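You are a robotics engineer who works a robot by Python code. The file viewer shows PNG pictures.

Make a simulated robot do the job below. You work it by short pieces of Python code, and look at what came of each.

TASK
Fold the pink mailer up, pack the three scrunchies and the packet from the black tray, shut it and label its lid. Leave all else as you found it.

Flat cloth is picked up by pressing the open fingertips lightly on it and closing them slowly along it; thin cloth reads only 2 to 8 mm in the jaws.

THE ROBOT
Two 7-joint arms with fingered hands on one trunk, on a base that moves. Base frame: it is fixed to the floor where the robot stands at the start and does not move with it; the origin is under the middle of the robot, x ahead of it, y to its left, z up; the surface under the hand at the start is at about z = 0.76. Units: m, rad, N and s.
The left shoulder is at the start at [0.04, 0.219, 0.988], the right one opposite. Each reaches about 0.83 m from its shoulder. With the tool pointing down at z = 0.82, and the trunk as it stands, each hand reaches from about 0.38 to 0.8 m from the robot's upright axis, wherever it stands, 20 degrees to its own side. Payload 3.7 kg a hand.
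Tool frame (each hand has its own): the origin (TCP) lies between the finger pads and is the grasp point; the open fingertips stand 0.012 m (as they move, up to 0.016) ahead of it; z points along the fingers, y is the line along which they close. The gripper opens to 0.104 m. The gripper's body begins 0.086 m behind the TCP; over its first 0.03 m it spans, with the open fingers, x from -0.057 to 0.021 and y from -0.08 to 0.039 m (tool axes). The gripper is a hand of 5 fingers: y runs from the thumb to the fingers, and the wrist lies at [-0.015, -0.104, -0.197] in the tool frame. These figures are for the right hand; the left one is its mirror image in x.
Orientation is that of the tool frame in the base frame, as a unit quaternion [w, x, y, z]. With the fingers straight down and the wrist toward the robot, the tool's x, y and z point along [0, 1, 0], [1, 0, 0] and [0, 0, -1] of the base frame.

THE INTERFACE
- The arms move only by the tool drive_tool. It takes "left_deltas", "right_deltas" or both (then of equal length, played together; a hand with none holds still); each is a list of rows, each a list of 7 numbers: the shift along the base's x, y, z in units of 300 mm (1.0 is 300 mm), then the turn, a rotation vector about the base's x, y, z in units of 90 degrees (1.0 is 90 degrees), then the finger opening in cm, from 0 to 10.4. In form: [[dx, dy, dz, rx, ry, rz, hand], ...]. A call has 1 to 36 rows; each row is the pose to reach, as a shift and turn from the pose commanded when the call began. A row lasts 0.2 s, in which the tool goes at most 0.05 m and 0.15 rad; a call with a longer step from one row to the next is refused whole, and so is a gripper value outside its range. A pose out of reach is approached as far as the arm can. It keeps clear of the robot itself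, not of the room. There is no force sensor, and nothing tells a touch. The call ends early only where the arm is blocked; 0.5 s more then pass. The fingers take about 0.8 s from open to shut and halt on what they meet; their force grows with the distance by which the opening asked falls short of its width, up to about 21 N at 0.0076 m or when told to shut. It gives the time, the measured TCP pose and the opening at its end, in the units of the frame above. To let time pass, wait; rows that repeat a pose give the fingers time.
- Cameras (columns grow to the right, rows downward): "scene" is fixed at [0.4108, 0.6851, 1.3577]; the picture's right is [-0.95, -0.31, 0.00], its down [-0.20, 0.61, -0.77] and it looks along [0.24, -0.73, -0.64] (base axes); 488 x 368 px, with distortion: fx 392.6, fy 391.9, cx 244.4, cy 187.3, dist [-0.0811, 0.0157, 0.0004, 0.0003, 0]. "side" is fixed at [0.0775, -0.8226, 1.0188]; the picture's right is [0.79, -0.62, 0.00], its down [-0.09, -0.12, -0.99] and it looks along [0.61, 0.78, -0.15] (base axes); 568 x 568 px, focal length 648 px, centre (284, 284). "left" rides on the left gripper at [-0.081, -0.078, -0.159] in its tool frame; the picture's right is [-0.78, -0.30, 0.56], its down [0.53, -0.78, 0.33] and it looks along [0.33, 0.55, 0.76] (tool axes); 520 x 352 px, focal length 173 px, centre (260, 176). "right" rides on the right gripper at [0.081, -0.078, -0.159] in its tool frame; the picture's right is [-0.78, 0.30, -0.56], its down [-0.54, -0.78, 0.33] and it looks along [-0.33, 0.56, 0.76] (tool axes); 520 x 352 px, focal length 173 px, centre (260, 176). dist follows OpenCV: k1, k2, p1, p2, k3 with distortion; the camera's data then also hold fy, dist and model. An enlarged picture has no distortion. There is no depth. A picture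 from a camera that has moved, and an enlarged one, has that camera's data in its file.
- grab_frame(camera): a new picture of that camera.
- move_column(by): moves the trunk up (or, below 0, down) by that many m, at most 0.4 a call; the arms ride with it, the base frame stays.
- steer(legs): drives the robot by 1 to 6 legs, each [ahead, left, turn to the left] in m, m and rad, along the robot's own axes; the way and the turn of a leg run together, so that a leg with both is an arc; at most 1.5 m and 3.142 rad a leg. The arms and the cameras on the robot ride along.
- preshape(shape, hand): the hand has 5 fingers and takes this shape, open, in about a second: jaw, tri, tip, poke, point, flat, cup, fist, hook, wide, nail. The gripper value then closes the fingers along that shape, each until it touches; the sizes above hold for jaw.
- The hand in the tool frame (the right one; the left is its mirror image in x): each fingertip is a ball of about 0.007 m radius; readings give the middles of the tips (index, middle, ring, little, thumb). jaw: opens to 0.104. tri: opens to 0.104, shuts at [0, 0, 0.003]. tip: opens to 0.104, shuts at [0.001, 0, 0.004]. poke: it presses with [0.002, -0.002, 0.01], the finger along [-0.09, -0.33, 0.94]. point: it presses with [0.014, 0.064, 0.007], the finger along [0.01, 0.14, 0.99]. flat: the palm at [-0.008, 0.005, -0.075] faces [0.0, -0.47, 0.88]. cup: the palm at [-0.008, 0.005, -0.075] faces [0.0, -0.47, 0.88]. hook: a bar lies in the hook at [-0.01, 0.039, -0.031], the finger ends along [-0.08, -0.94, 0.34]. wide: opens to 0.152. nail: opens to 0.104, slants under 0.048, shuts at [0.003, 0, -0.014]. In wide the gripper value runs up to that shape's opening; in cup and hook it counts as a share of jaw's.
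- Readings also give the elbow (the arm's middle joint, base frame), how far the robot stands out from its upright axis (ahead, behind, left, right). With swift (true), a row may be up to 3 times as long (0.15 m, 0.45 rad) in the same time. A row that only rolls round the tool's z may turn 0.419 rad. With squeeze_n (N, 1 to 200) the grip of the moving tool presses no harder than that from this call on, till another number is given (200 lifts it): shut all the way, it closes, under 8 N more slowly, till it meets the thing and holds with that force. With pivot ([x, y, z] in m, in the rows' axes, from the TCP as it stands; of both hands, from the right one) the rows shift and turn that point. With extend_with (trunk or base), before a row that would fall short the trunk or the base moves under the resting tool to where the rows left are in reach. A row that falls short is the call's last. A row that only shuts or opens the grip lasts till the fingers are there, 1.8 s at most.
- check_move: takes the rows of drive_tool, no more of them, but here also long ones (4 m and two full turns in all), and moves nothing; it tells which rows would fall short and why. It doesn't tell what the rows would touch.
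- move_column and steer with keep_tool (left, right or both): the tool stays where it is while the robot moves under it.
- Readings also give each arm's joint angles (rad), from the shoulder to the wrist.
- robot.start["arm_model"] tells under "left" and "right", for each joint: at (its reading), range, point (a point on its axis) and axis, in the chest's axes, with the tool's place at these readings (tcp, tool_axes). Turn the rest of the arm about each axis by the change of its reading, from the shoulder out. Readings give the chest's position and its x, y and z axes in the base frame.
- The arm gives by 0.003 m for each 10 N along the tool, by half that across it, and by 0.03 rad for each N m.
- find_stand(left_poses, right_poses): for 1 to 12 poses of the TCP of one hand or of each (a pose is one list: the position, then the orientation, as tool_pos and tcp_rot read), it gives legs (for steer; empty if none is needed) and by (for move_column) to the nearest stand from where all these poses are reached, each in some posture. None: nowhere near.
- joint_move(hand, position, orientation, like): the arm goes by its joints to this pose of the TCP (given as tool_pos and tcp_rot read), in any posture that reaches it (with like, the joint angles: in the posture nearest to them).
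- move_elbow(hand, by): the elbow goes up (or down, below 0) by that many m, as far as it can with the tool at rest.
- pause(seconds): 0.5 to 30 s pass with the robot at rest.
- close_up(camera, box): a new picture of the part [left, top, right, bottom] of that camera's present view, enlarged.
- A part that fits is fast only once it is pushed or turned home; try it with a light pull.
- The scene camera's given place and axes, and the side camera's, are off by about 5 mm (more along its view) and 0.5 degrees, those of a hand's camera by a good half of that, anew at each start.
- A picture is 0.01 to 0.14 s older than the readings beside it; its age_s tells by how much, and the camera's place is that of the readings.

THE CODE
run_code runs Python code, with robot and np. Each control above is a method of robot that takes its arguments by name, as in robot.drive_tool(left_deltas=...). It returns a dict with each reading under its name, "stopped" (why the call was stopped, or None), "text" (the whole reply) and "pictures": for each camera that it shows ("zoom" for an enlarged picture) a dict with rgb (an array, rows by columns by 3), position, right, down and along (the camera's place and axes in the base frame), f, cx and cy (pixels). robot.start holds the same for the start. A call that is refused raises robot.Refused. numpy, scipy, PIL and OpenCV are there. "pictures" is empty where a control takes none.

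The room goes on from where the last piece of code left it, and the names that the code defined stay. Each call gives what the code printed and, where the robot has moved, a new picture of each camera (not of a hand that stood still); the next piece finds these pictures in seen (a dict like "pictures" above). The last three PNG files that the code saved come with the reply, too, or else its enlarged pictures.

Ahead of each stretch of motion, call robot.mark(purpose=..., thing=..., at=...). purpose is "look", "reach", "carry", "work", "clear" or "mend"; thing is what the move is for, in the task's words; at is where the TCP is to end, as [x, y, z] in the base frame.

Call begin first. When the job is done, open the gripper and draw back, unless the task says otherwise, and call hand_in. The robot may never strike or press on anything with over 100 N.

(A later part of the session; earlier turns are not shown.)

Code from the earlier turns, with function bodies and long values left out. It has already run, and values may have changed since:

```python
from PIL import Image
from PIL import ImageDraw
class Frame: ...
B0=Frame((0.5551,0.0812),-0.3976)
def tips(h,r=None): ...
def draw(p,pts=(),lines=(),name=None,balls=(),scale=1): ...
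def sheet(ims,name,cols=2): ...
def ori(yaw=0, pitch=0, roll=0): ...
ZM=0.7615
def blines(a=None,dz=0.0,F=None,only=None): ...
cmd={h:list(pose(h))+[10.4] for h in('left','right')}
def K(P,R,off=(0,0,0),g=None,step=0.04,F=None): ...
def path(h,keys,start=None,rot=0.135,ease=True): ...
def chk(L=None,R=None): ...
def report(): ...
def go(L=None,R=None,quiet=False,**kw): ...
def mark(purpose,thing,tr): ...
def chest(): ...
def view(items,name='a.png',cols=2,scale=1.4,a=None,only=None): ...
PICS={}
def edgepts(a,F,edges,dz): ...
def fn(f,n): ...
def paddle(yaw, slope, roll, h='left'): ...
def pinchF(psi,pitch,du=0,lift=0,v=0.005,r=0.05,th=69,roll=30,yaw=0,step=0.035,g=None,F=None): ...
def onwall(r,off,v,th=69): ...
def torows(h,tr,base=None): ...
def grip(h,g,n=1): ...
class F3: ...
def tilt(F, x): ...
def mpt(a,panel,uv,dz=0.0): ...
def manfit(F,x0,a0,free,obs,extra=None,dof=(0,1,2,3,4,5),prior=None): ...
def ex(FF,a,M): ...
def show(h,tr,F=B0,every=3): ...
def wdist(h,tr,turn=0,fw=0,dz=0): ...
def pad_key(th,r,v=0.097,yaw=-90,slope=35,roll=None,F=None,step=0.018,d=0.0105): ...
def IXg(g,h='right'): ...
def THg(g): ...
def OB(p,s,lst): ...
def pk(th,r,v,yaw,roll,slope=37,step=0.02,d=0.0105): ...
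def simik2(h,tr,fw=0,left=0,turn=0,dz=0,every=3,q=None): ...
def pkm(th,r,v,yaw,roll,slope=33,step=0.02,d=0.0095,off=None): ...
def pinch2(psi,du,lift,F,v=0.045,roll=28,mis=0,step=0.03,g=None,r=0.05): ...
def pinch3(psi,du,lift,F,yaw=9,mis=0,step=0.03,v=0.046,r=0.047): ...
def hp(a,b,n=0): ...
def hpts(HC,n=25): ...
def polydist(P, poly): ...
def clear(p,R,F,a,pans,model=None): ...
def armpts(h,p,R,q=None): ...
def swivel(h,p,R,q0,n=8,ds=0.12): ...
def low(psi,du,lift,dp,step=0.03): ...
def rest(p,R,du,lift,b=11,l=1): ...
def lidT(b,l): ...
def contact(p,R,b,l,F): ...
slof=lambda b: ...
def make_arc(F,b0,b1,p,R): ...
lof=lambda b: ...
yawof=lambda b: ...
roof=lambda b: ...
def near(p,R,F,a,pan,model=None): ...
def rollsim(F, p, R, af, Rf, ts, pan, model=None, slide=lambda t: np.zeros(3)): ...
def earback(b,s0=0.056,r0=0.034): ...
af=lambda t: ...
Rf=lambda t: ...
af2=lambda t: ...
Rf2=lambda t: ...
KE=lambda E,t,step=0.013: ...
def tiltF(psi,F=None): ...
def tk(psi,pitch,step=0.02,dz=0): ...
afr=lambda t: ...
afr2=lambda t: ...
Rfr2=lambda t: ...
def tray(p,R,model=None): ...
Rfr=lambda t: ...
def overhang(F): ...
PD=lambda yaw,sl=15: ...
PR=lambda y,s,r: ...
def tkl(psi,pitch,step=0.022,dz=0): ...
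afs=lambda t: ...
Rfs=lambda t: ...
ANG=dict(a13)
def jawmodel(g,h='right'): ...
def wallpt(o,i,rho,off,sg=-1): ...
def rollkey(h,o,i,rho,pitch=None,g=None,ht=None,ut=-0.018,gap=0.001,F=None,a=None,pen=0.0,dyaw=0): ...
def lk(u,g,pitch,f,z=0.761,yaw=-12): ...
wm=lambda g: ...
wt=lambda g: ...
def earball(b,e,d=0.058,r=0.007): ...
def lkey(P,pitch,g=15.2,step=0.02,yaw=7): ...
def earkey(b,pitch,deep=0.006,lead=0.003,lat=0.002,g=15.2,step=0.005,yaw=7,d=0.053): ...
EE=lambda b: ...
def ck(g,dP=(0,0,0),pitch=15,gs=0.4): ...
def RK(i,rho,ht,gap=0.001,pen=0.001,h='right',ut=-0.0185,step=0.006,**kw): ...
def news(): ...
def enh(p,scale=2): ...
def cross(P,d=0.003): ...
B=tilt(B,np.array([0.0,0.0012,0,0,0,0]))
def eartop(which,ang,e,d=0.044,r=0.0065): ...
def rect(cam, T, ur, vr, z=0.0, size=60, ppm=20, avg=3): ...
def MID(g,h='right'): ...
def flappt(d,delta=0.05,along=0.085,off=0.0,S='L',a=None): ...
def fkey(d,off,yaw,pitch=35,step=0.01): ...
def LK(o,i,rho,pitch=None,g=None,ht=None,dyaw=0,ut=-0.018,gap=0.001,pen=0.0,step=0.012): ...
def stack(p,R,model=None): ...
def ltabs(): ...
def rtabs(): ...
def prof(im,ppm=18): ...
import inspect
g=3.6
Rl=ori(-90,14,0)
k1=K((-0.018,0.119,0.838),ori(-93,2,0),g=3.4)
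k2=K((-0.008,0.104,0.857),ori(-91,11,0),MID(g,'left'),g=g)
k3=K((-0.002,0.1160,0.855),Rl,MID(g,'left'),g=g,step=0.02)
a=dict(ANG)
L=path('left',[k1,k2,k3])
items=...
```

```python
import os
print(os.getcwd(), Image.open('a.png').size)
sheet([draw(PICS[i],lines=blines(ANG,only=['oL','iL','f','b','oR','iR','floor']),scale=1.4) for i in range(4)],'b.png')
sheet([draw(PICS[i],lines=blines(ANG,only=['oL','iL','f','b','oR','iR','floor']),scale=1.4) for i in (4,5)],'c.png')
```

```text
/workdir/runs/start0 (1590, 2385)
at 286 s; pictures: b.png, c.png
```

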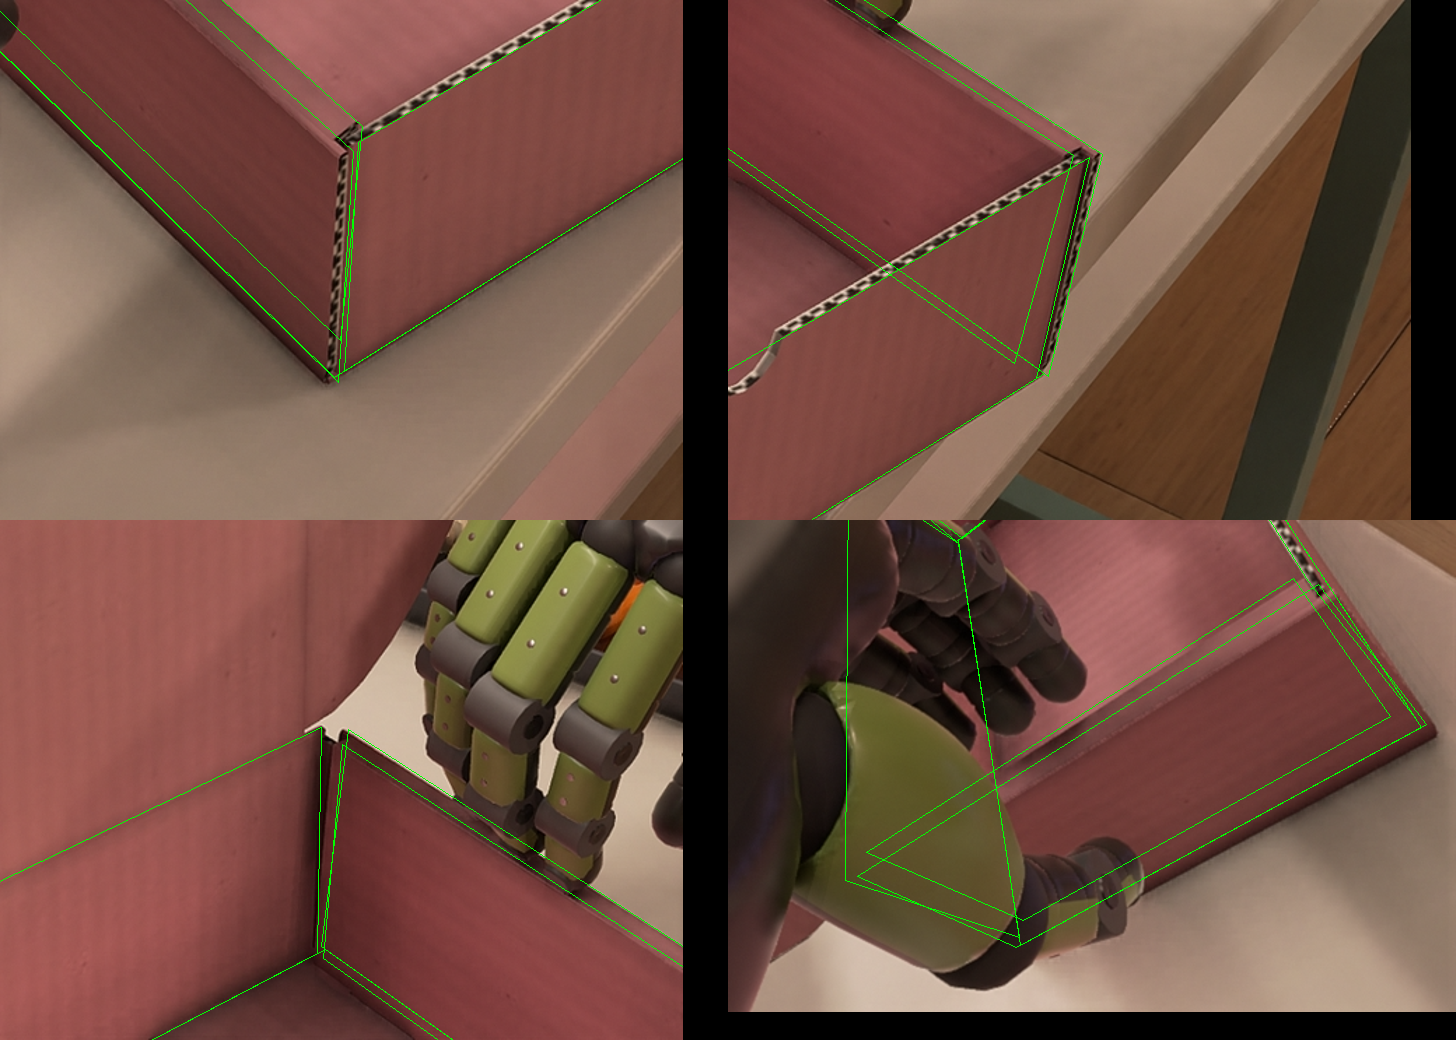

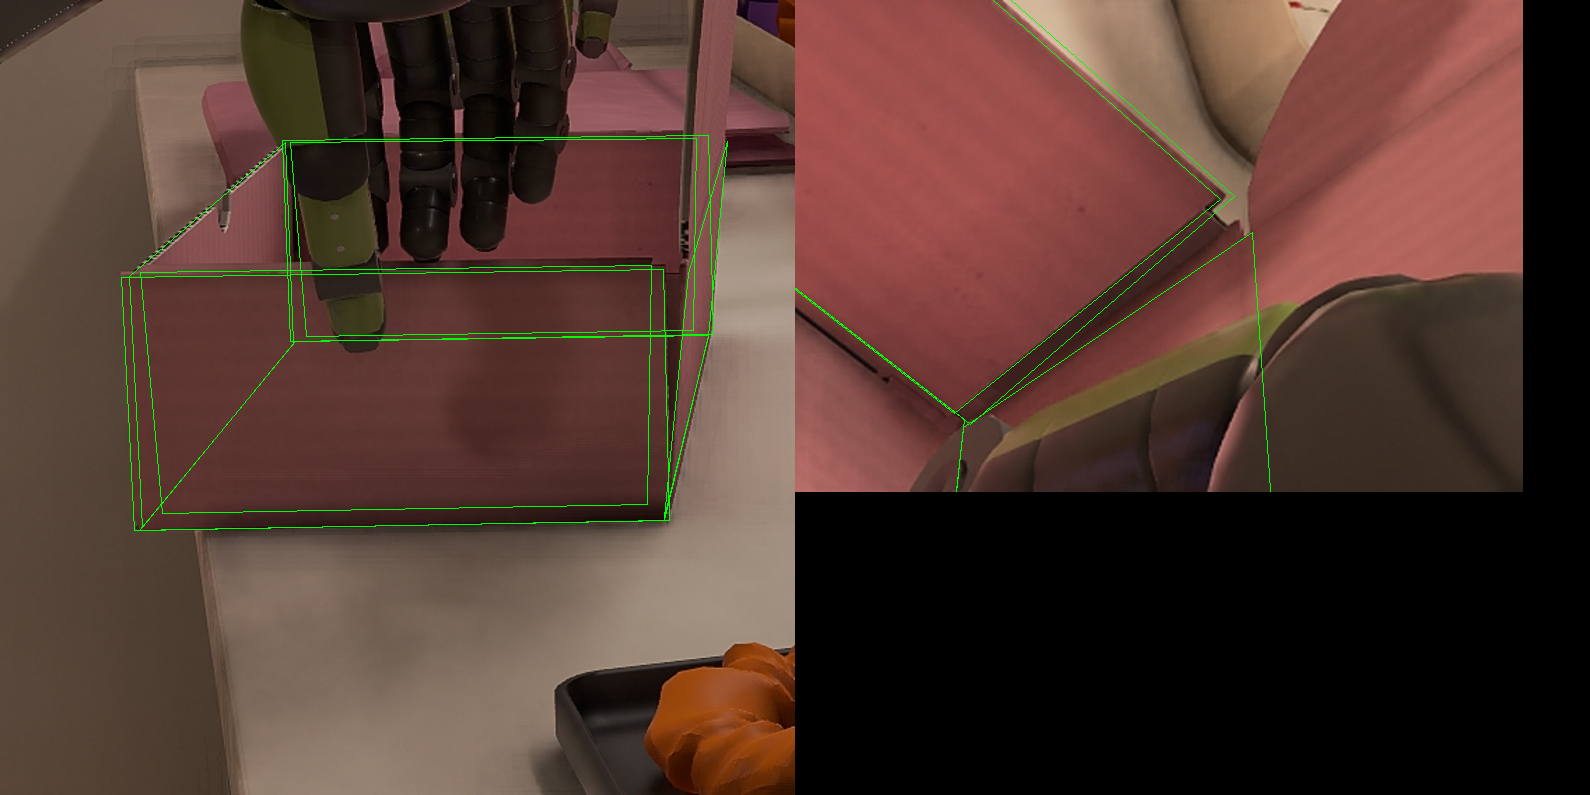

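```python
Tt=np.eye(4); Tt[2,3]=0.838
ims=[]
for cam,s in(('scene',110),('left',170),('right',150)):
    I=rect(cam,Tt,(-0.085,0.085),(0.098,0.138),z=0,size=s,ppm=8,avg=2); D=ImageDraw.Draw(I)
    for v in(0.110,0.115,0.120,0.125):
        y=(v-0.098)*8000
        for x in range(0,I.width,80): D.line([(x,y),(x+12,y)],fill=(0,255,0))
    ims.append(I)
sheet(ims,'a.png',cols=1)
```

```text
at 286 s; pictures: a.png
```

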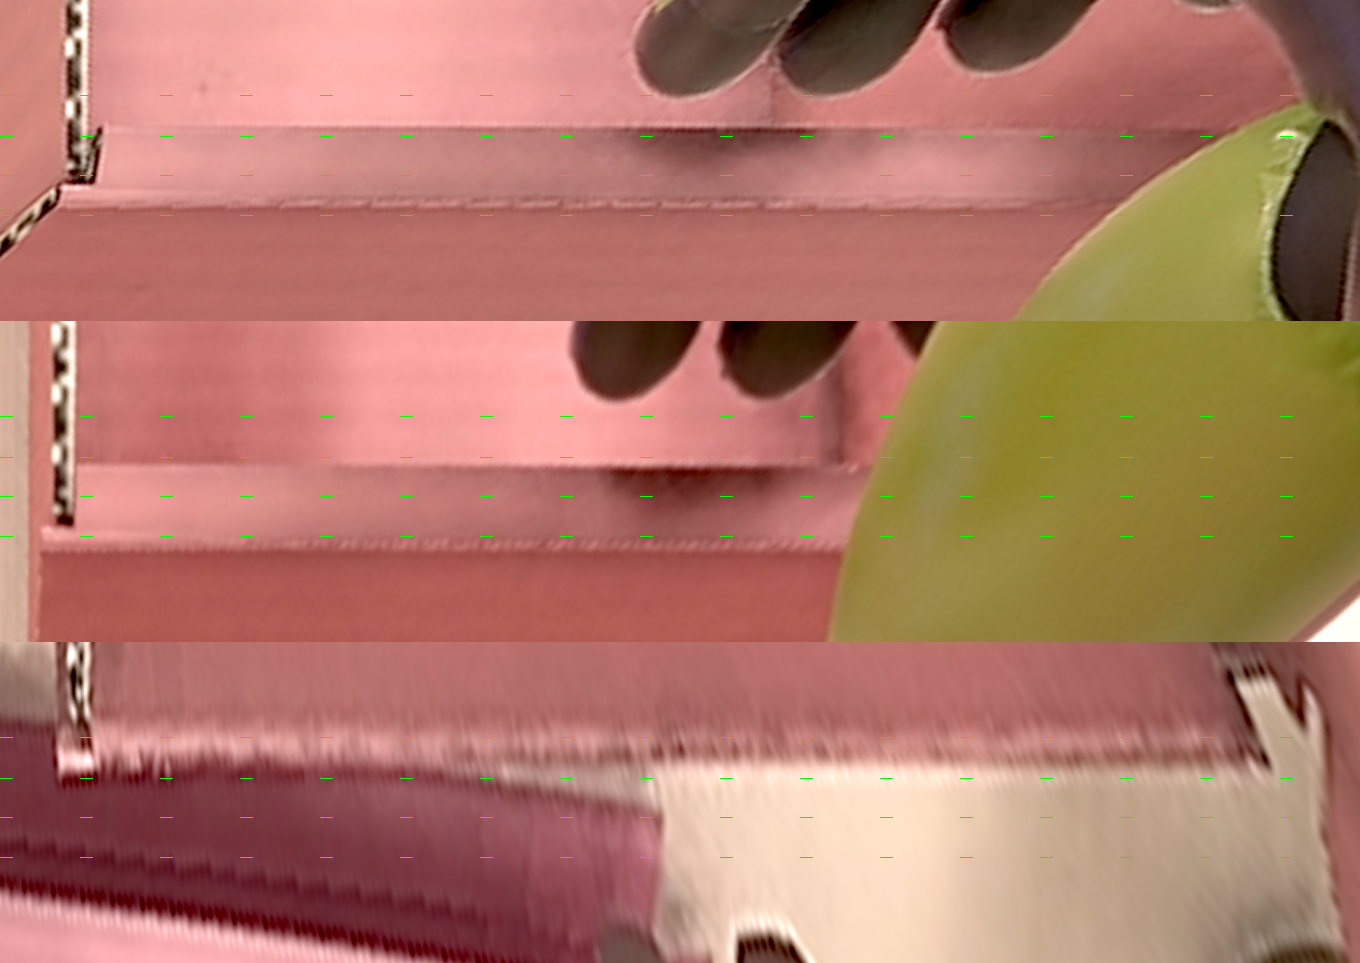

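```python
before=ltabs()
k1=K((-0.001,0.1170,0.846),Rl,MID(g,'left'),g=g,step=0.008)
k2=K((-0.001,0.1170,0.8365),Rl,MID(g,'left'),g=g,step=0.004)
L=path('left',[k1,k2],ease=False)
mark('work','left wall of the pink mailer',L)
go(L=L)
print(np.round(B.l(tips('left')),4))
sheet(before+ltabs(),'a.png')
```

```text
>> left joints allow a turn about the tool's z of: [1.92, -3.84]
left tcp [-0.0035  0.1395  0.8392] err mm [-0.  -2.7  5.2] rot [-0.003 -0.008 -0.011] w 0.0373 q [ 1.1   0.7  -1.08  1.31  2.04 -1.38 -1.33] elb [-0.28  0.36  0.99]
right tcp [-0.0034 -0.1394  0.844 ] err mm [1.1 0.2 8. ] rot [ 0.021 -0.008 -0.003] w 0.0372 q [ 0.52  0.68 -0.38  1.87  1.52 -1.36 -0.74] elb [-0.2  -0.46  0.89]
[[-0.0095  0.1135  0.8414]
 [ 0.0075  0.1126  0.8418]
 [ 0.0242  0.1146  0.8455]
 [ 0.0379  0.1162  0.8578]
 [-0.0024  0.1638  0.83  ]]
at 287 s; pictures: scene, left, side, a.png
```

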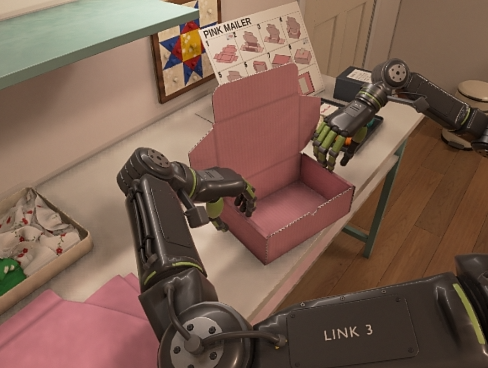

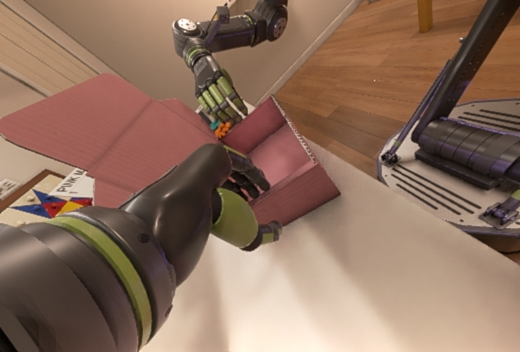

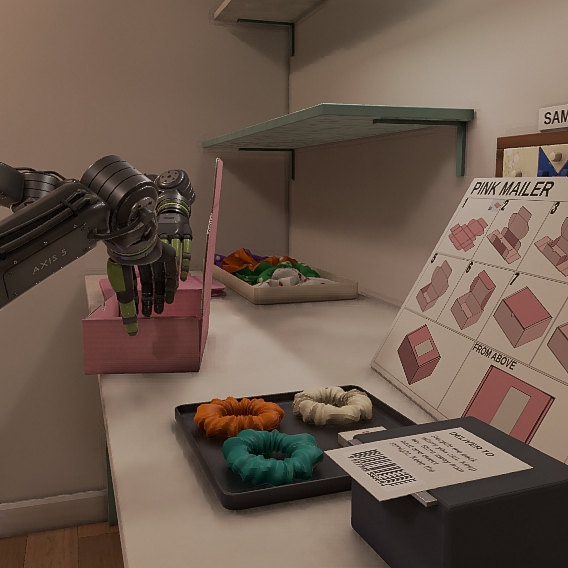

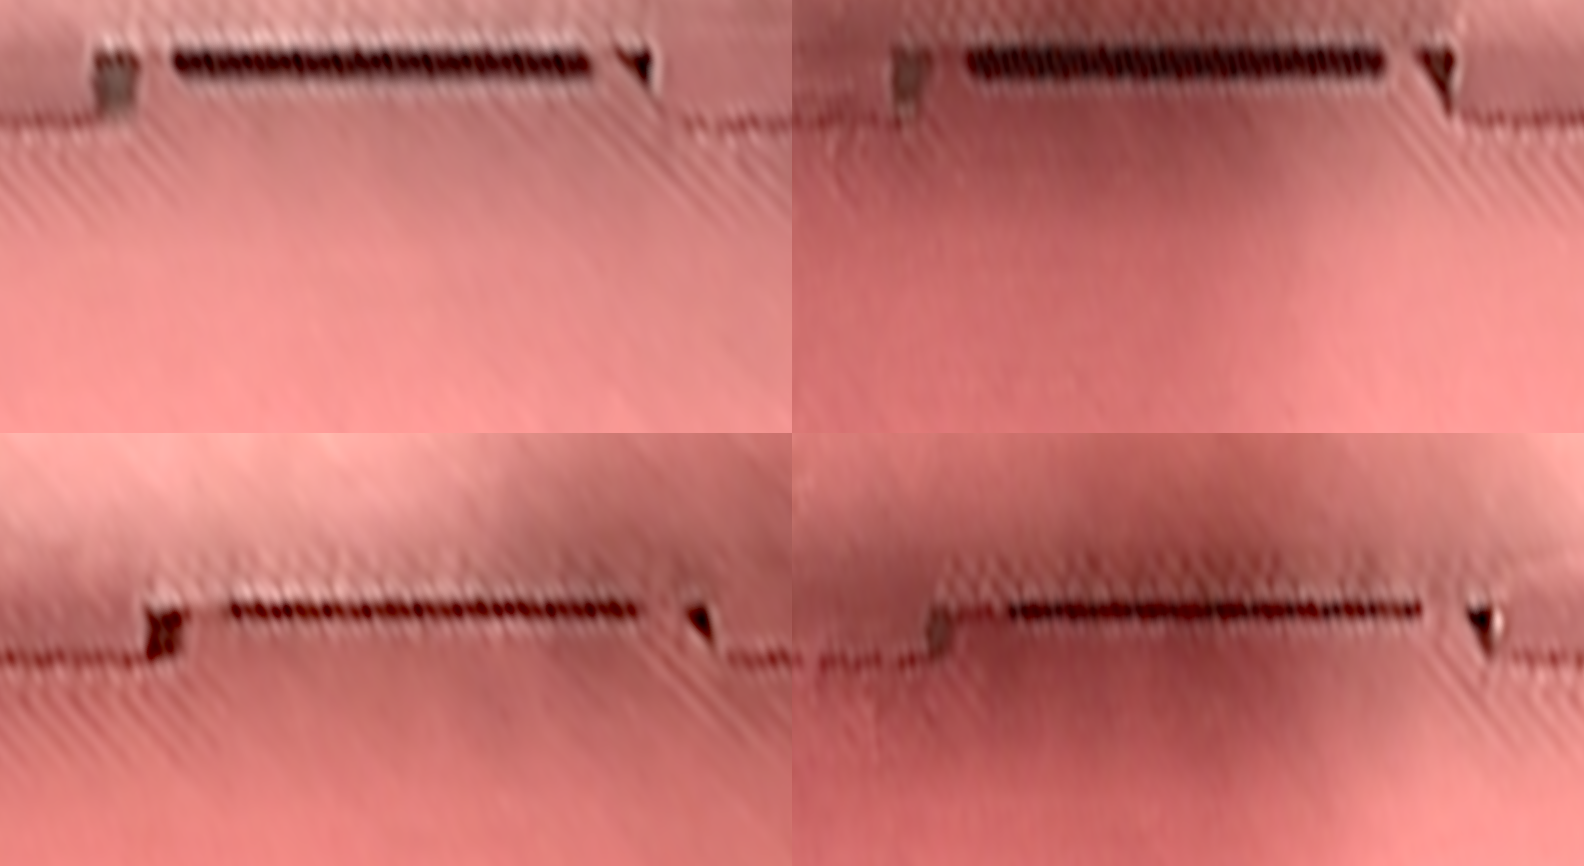

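```python
report()
view([('scene',(0,0.1145,0.83),90),('right',(0,0.1145,0.81),110),('left',(0,0.1145,0.83),150),('left',(0,-0.1145,0.80),110)],a=ANG,only=['oL','iL','f','b','oR','iR'])
sheet(rtabs()+ltabs(),'b.png')
```

```text
left tcp [-0.0035  0.1395  0.8392] err mm [-0.  -2.7  5.2] rot [-0.003 -0.008 -0.011] w 0.0373 q [ 1.1   0.7  -1.08  1.31  2.04 -1.38 -1.33] elb [-0.28  0.36  0.99]
right tcp [-0.0034 -0.1394  0.844 ] err mm [1.1 0.2 8. ] rot [ 0.021 -0.008 -0.003] w 0.0372 q [ 0.52  0.68 -0.38  1.87  1.52 -1.36 -0.74] elb [-0.2  -0.46  0.89]
at 287 s; pictures: a.png, b.png
```

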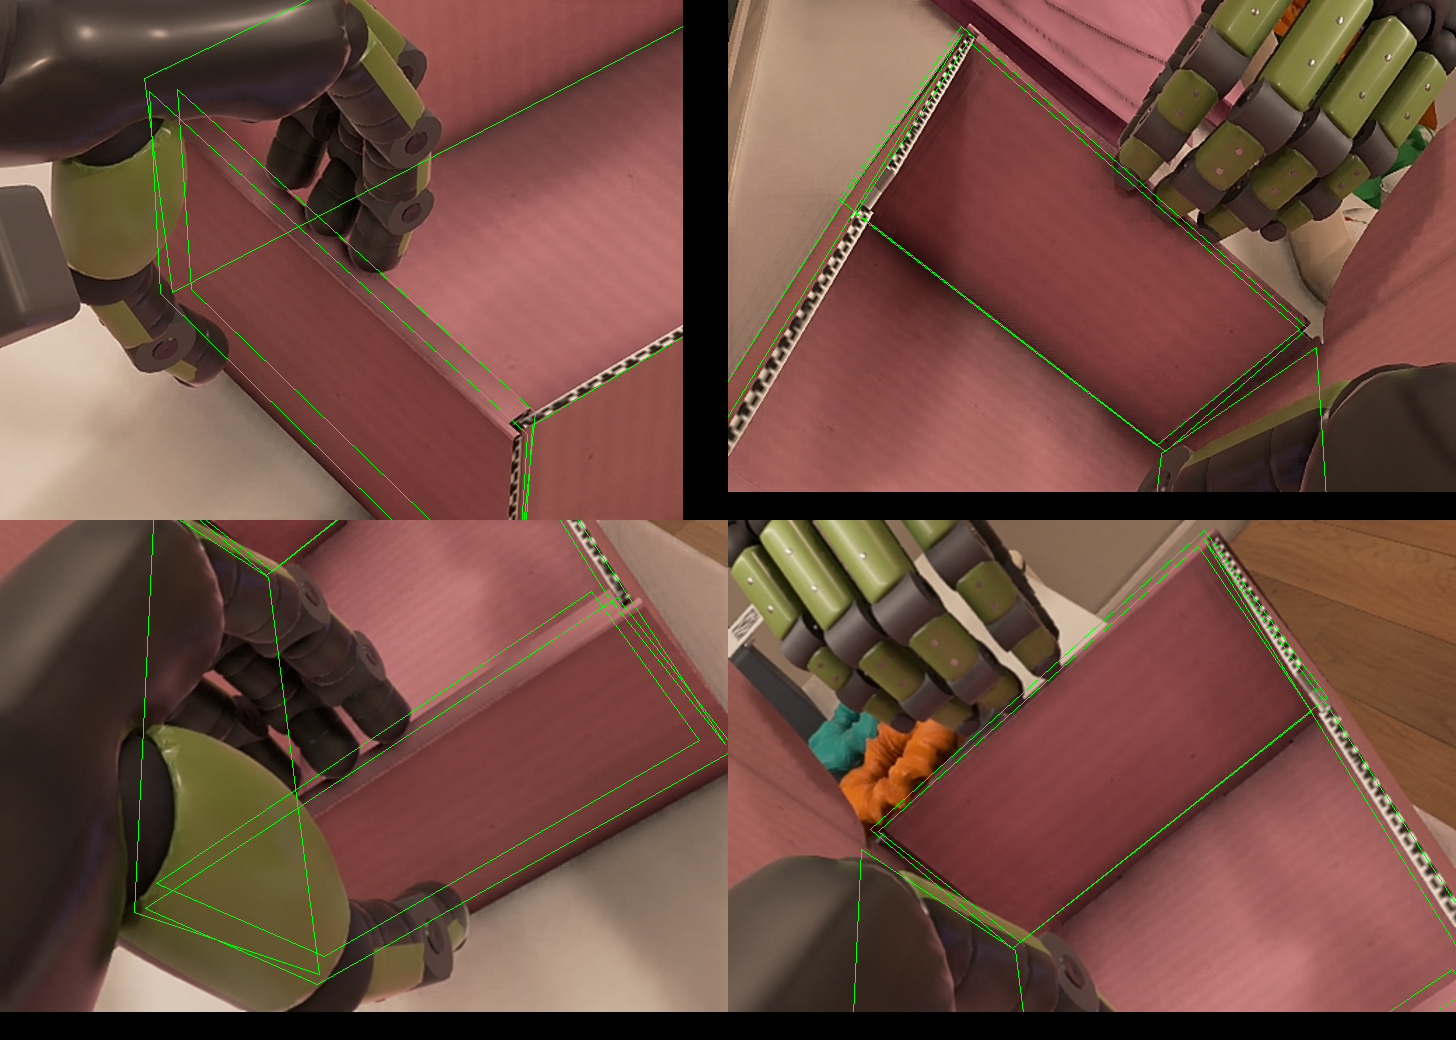

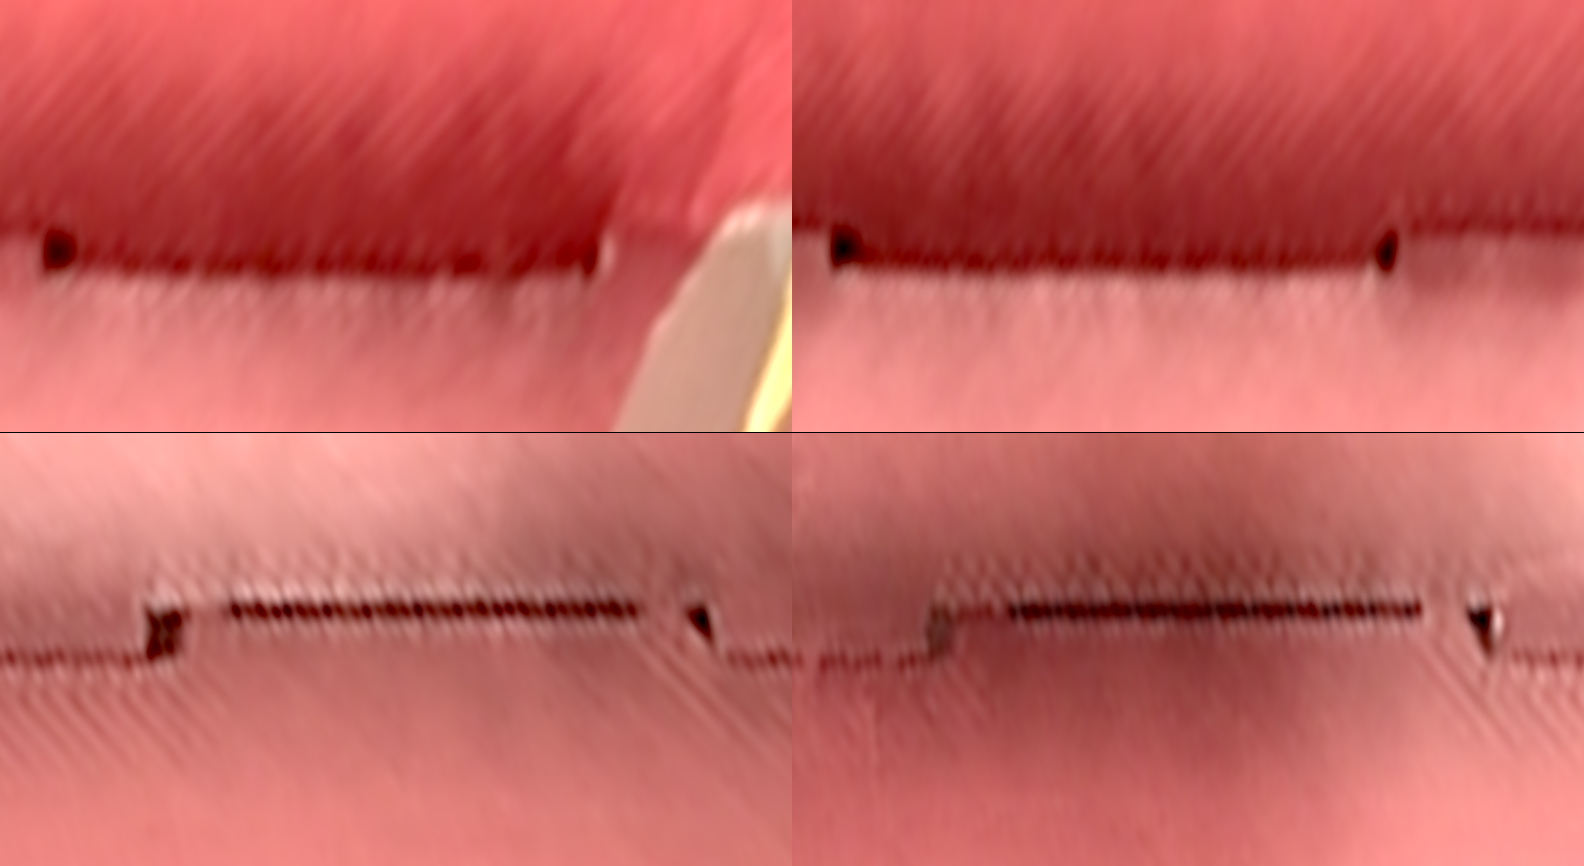

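```python
k2=K((-0.001,0.1195,0.8335),Rl,MID(g,'left'),g=g,step=0.003)
L=path('left',[k2],ease=False)
mark('work','left wall of the pink mailer',L)
go(L=L)
print(np.round(B.l(tips('left')),4))
sheet(rtabs()+ltabs(),'a.png')
```

```text
>> left joints allow a turn about the tool's z of: [1.92, -3.84]
left tcp [-0.0044  0.1402  0.8365] err mm [-0.9 -4.5  5.5] rot [-0.006 -0.007 -0.014] w 0.0368 q [ 1.1   0.69 -1.08  1.3   2.04 -1.38 -1.34] elb [-0.27  0.36  0.99]
right tcp [-0.0015 -0.1414  0.8438] err mm [ 3.  -1.8  7.8] rot [ 0.022 -0.006 -0.005] w 0.0374 q [ 0.52  0.68 -0.38  1.87  1.52 -1.35 -0.74] elb [-0.2  -0.46  0.89]
[[-0.0106  0.1134  0.8382]
 [ 0.0058  0.1122  0.8378]
 [ 0.0239  0.1128  0.8417]
 [ 0.037   0.1168  0.8551]
 [-0.0032  0.1645  0.8272]]
at 288 s; pictures: scene, left, side, a.png
```

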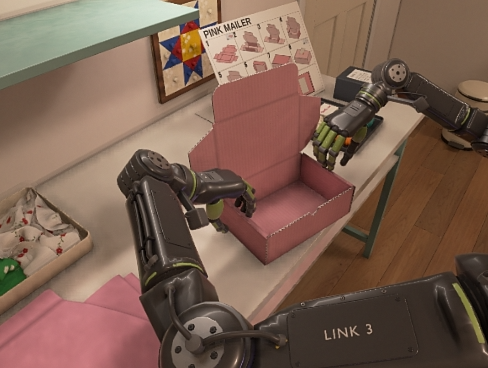

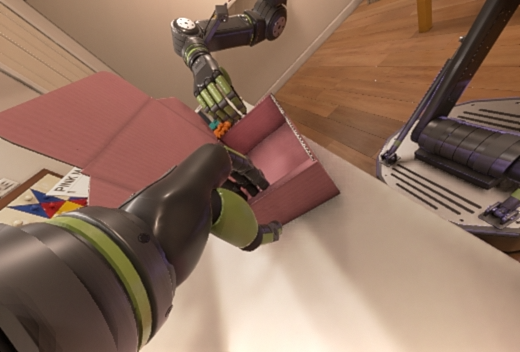

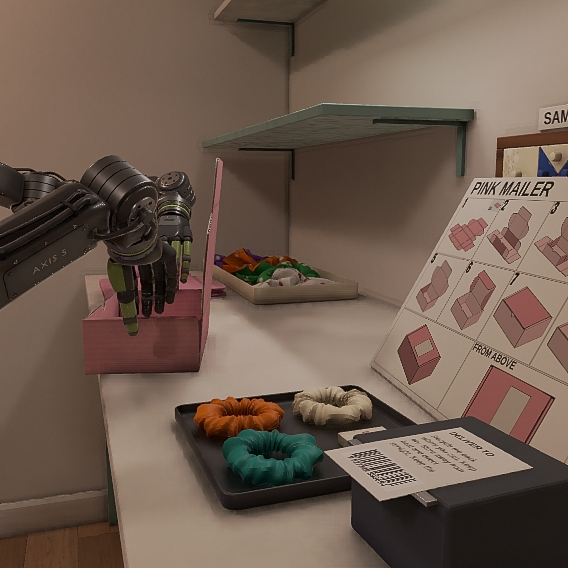

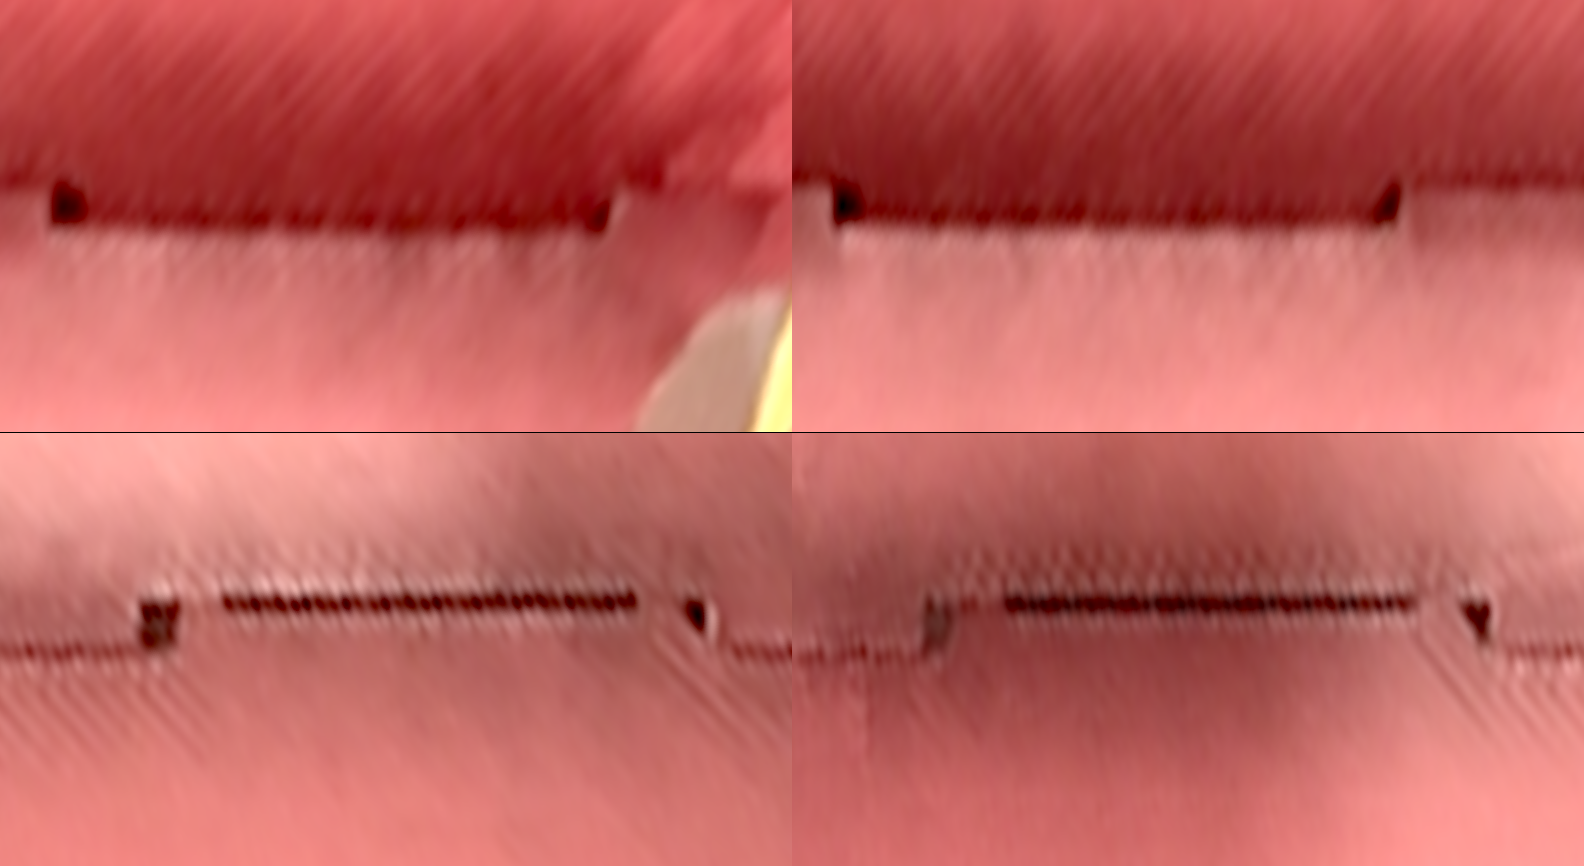

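```python
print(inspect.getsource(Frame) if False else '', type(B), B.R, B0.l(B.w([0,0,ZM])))
def yawF(F): return np.arctan2(F.R[1,0],F.R[0,0])
o_now=B.w([0,0,0])[:2]; th_now=yawF(B)
o_new=B0.w([-0.006,-0.025,0])[:2]; th_new=yawF(B0)+np.radians(-1.0)
print(np.degrees(th_now-yawF(B0)))
pl=B.l(cmd['left'][0]); pr=B.l(cmd['right'][0]); Rl_=B.R.T@cmd['left'][1]; Rr_=B.R.T@cmd['right'][1]
pl2=pl+[0,-0.003,0.0015]; pr2=pr+[0,0,0.0035]
L=[[B.w(pl2),B.R@Rl_,3.6]]; R=[[B.w(pr2),B.R@Rr_,3.6]]
for s in (0.06,0.2,0.38,0.56,0.74,0.9,1.0):
    F=Frame(o_now+(o_new-o_now)*s,th_now+(th_new-th_now)*s)
    L.append([F.w(pl2),F.R@Rl_,3.6]); R.append([F.w(pr2),F.R@Rr_,3.6])
B1=F
for a_,b_ in zip(L,R): print(np.round(B0.l(a_[0]),4),np.round(B0.l(b_[0]),4))
r=chk(L=L,R=R)
```

```text
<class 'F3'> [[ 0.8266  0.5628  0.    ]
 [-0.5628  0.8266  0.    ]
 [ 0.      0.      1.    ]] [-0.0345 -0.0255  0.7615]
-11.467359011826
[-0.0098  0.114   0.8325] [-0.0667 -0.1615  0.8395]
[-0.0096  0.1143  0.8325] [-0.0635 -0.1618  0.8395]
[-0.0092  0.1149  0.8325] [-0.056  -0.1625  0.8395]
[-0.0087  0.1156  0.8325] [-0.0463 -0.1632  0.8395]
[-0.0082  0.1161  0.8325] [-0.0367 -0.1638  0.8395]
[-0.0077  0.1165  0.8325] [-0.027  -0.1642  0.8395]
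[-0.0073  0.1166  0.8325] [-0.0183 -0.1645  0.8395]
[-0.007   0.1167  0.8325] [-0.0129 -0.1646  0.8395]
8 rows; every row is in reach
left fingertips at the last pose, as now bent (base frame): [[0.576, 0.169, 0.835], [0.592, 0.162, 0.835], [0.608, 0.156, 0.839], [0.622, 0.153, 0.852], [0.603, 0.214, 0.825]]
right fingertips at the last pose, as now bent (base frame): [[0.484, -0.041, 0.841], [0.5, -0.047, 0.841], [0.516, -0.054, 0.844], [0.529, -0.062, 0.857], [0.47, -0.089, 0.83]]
at 288 s; pictures: scene, side
```

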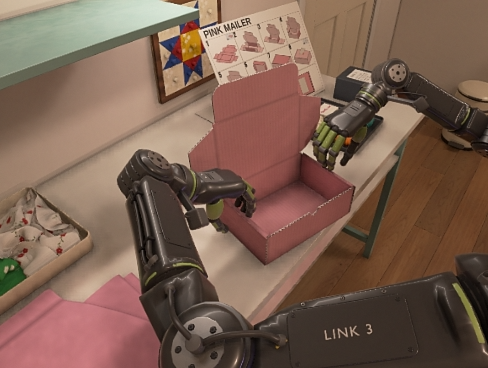

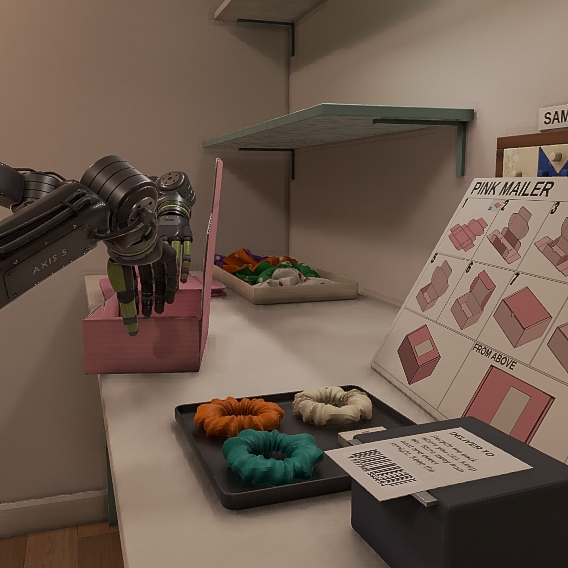

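```python
mark('carry','pink mailer',R)
go(L=L,R=R)
Bold=B; B=tilt(B1,[0,0.002,0,0,0,0])
items=[('scene',(-0.076,0.118,0.80),100),('scene',(-0.03,-0.118,0.80),110),('side',(0,-0.12,0.80),170),('right',(0,0.1145,0.81),110)]
view(items,a=ANG,only=['oL','iL','f','b','oR','iR','floor'],cols=2)
```

```text
>> left joints allow a turn about the tool's z of: [2.094, -3.665]
  >> right joints allow a turn about the tool's z of: [2.269, -2.269]
left tcp [-0.0018  0.1442  0.8331] err mm [-0.5 -0.6  0.6] rot [ 0.001  0.004 -0.007] w 0.0369 q [ 1.05  0.77 -1.06  1.44  1.99 -1.22 -1.16] elb [-0.29  0.38  0.99]
right tcp [ 0.0489 -0.1297  0.8396] err mm [0.2 2.3 0.1] rot [-0.     0.005 -0.007] w 0.0373 q [ 0.74  0.56 -0.48  1.51  1.59 -1.52 -1.01] elb [-0.15 -0.42  0.91]
at 290 s; pictures: scene, right, left, side, a.png
```

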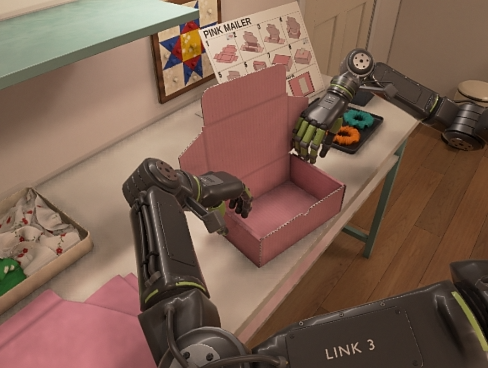

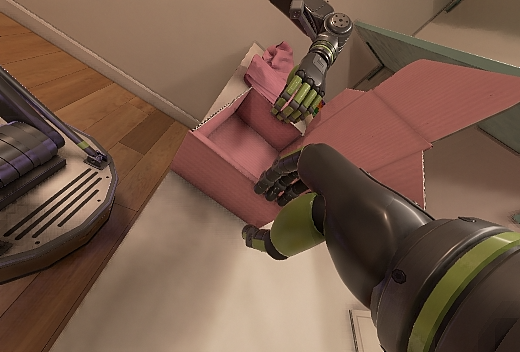

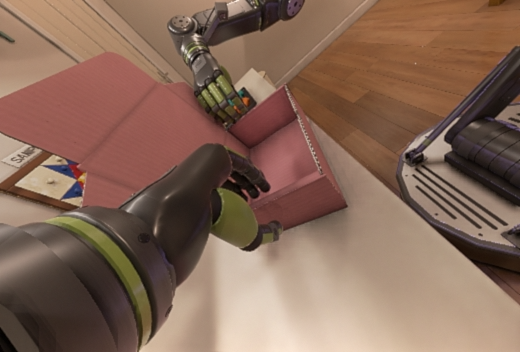

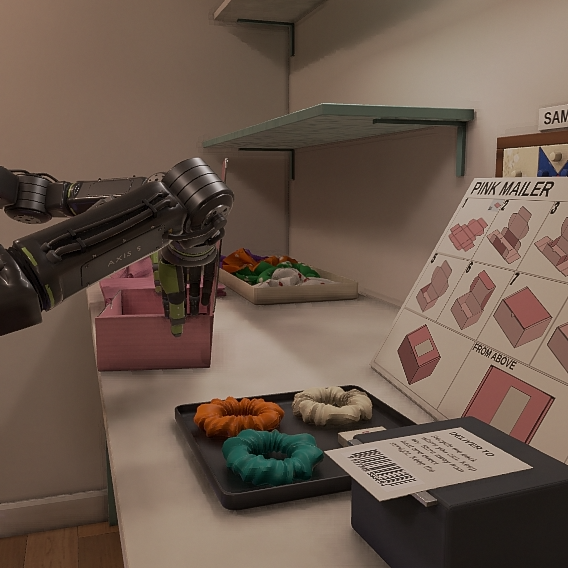

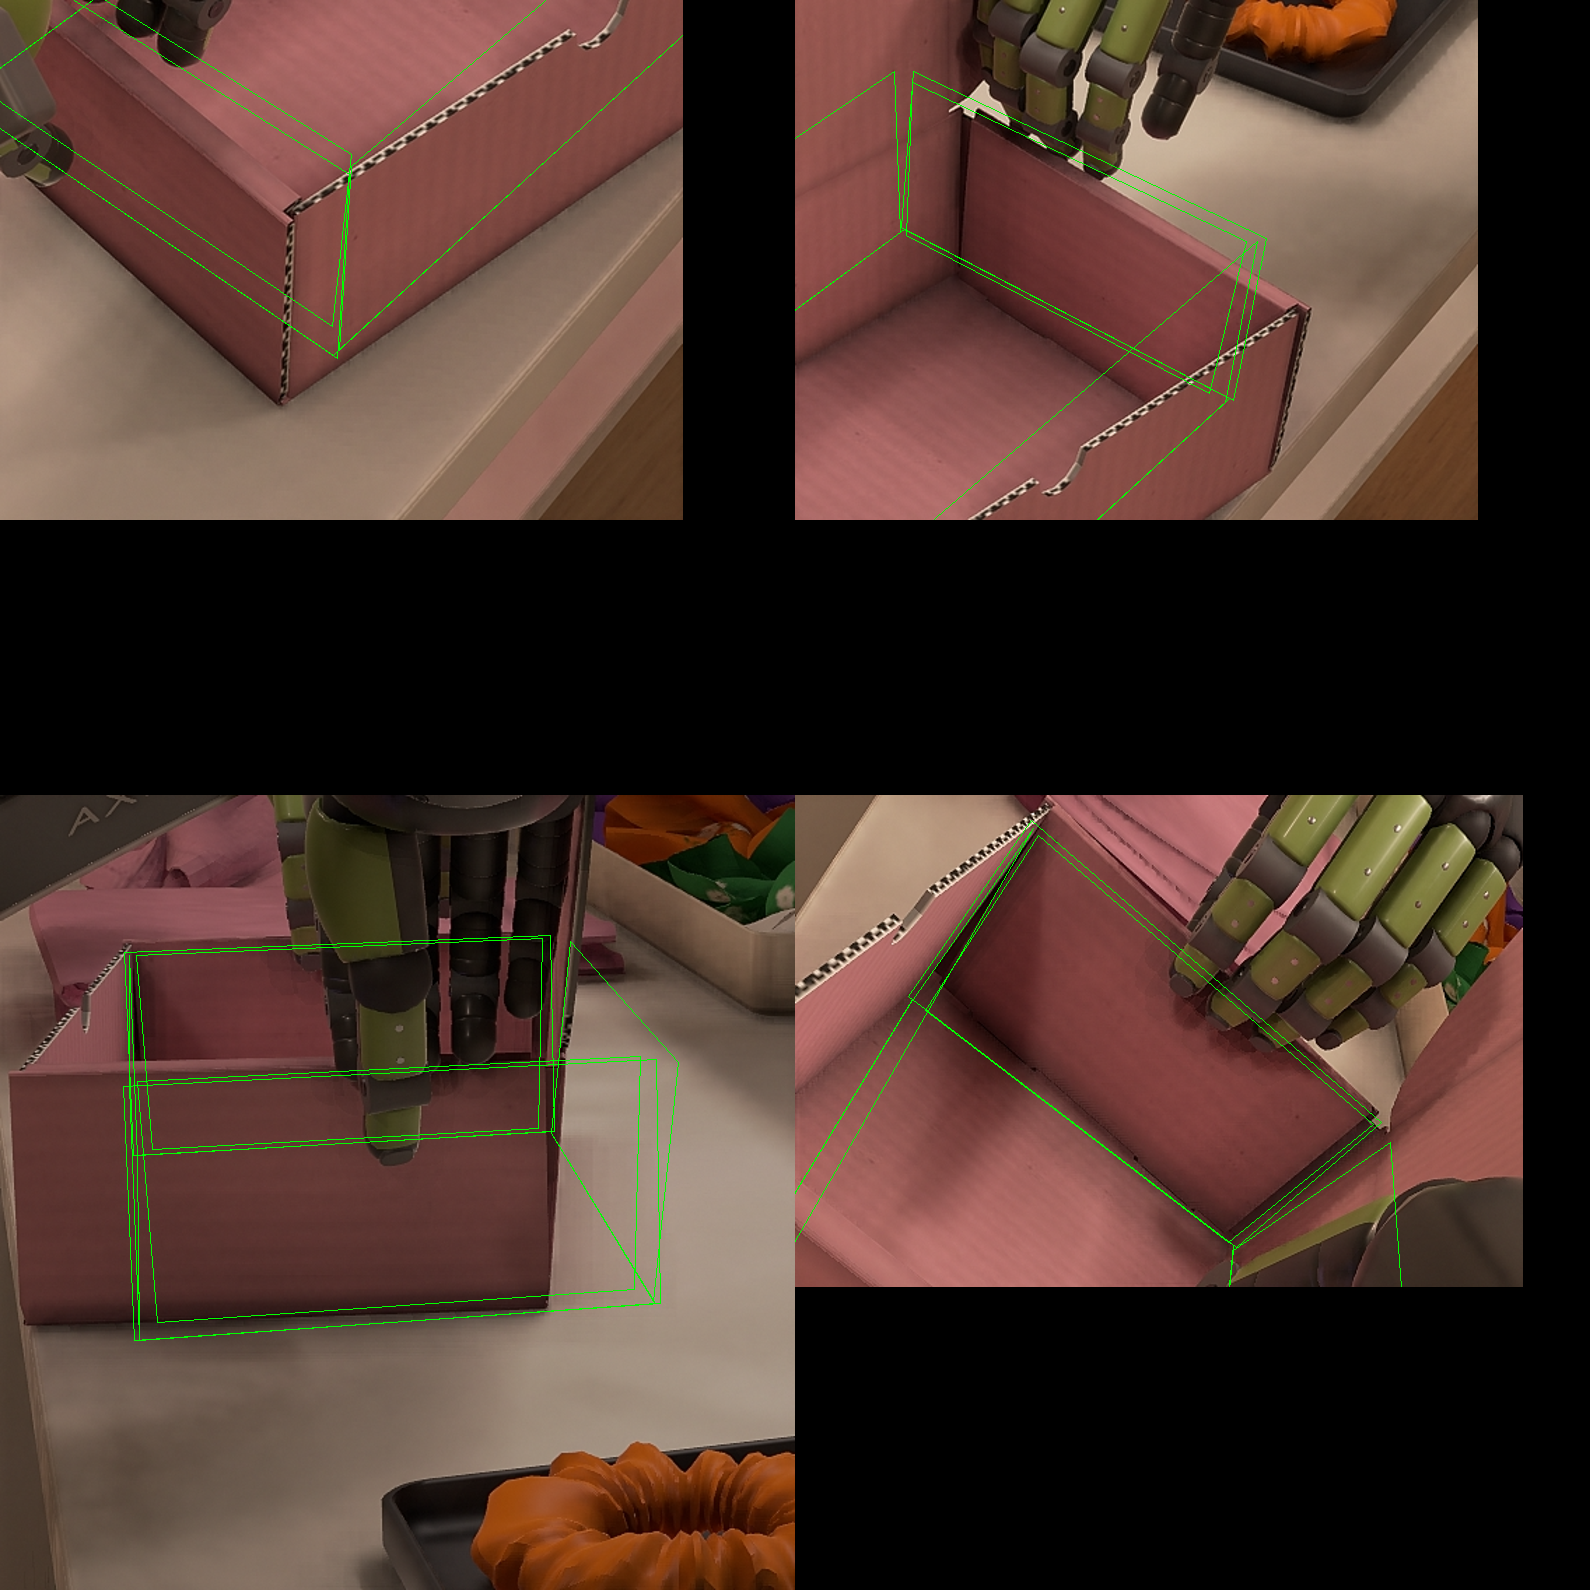

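```python
obs=OB(PICS[0],1.4,[((283,402),'oL',(-.0776,.1195)),((290,217),'oL',(-.0776,.195))])+OB(PICS[1],1.4,[((512,309),'oR',(-.0776,-.195)),((481,466),'oR',(-.0776,-.1195))])+OB(PICS[2],1.4,[((26,524),'oR',(-.0776,-.1195)),((11,277),'oR',(-.0776,-.195)),((547,509),'oR',(.0776,-.1195))])
x,a=manfit(B,[0]*6,ANG,[],obs,dof=(0,1,5))
B=tilt(B,x); print(B0.l(B.w([0,0,ZM])),np.degrees(yawF(B)-yawF(B0)))
for c in((-.0776,-.121),(-.0776,.121)):
    q=B0.l(B.w([c[0],c[1],ZM])); print('margin',q[0]-(-0.122-0.052*q[1]))
report(); print(np.round(B.l(tips('right')),4)); print(np.round(B.l(tips('left')),4))
items=[('scene',(0.03,-0.118,0.88),130),('right',(0.06,-0.118,0.88),300),('left',(0.06,-0.118,0.88),160),('scene',(0.03,0.118,0.88),130)]
view(items,a=ANG,cols=2)
sheet(rtabs()+ltabs(),'b.png')
```

```text
x [-0.0157  0.0123  0.      0.      0.     -7.932 ] {} res mm [ 0.1 -0.1  0.4  0.   0.7  0.3 -1.   2.4 -0.3  1.8  0.6  1.1  1.3  1.3]
[-0.0214 -0.0104  0.7615] -8.93198709619442
margin -0.0009833367996818915
margin 0.04902144608245995
left tcp [-0.006   0.1272  0.8331] err mm [-0.5 -0.5  0.6] rot [ 0.001  0.004 -0.007] w 0.0369 q [ 1.05  0.77 -1.06  1.44  1.99 -1.22 -1.16] elb [-0.29  0.37  0.99]
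right tcp [ 0.0326 -0.1487  0.8396] err mm [0.3 2.3 0.1] rot [-0.     0.005 -0.007] w 0.0373 q [ 0.74  0.56 -0.48  1.51  1.59 -1.52 -1.01] elb [-0.18 -0.43  0.91]
[[ 0.024  -0.1247  0.8425]
 [ 0.0406 -0.1214  0.8417]
 [ 0.0568 -0.1195  0.8445]
 [ 0.0724 -0.1201  0.8581]
 [ 0.036  -0.1733  0.8304]]
[[-0.0082  0.1027  0.8352]
 [ 0.0083  0.1037  0.8353]
 [ 0.0251  0.1066  0.8391]
 [ 0.0385  0.11    0.8511]
 [-0.0084  0.1515  0.824 ]]
at 290 s; pictures: a.png, b.png
```

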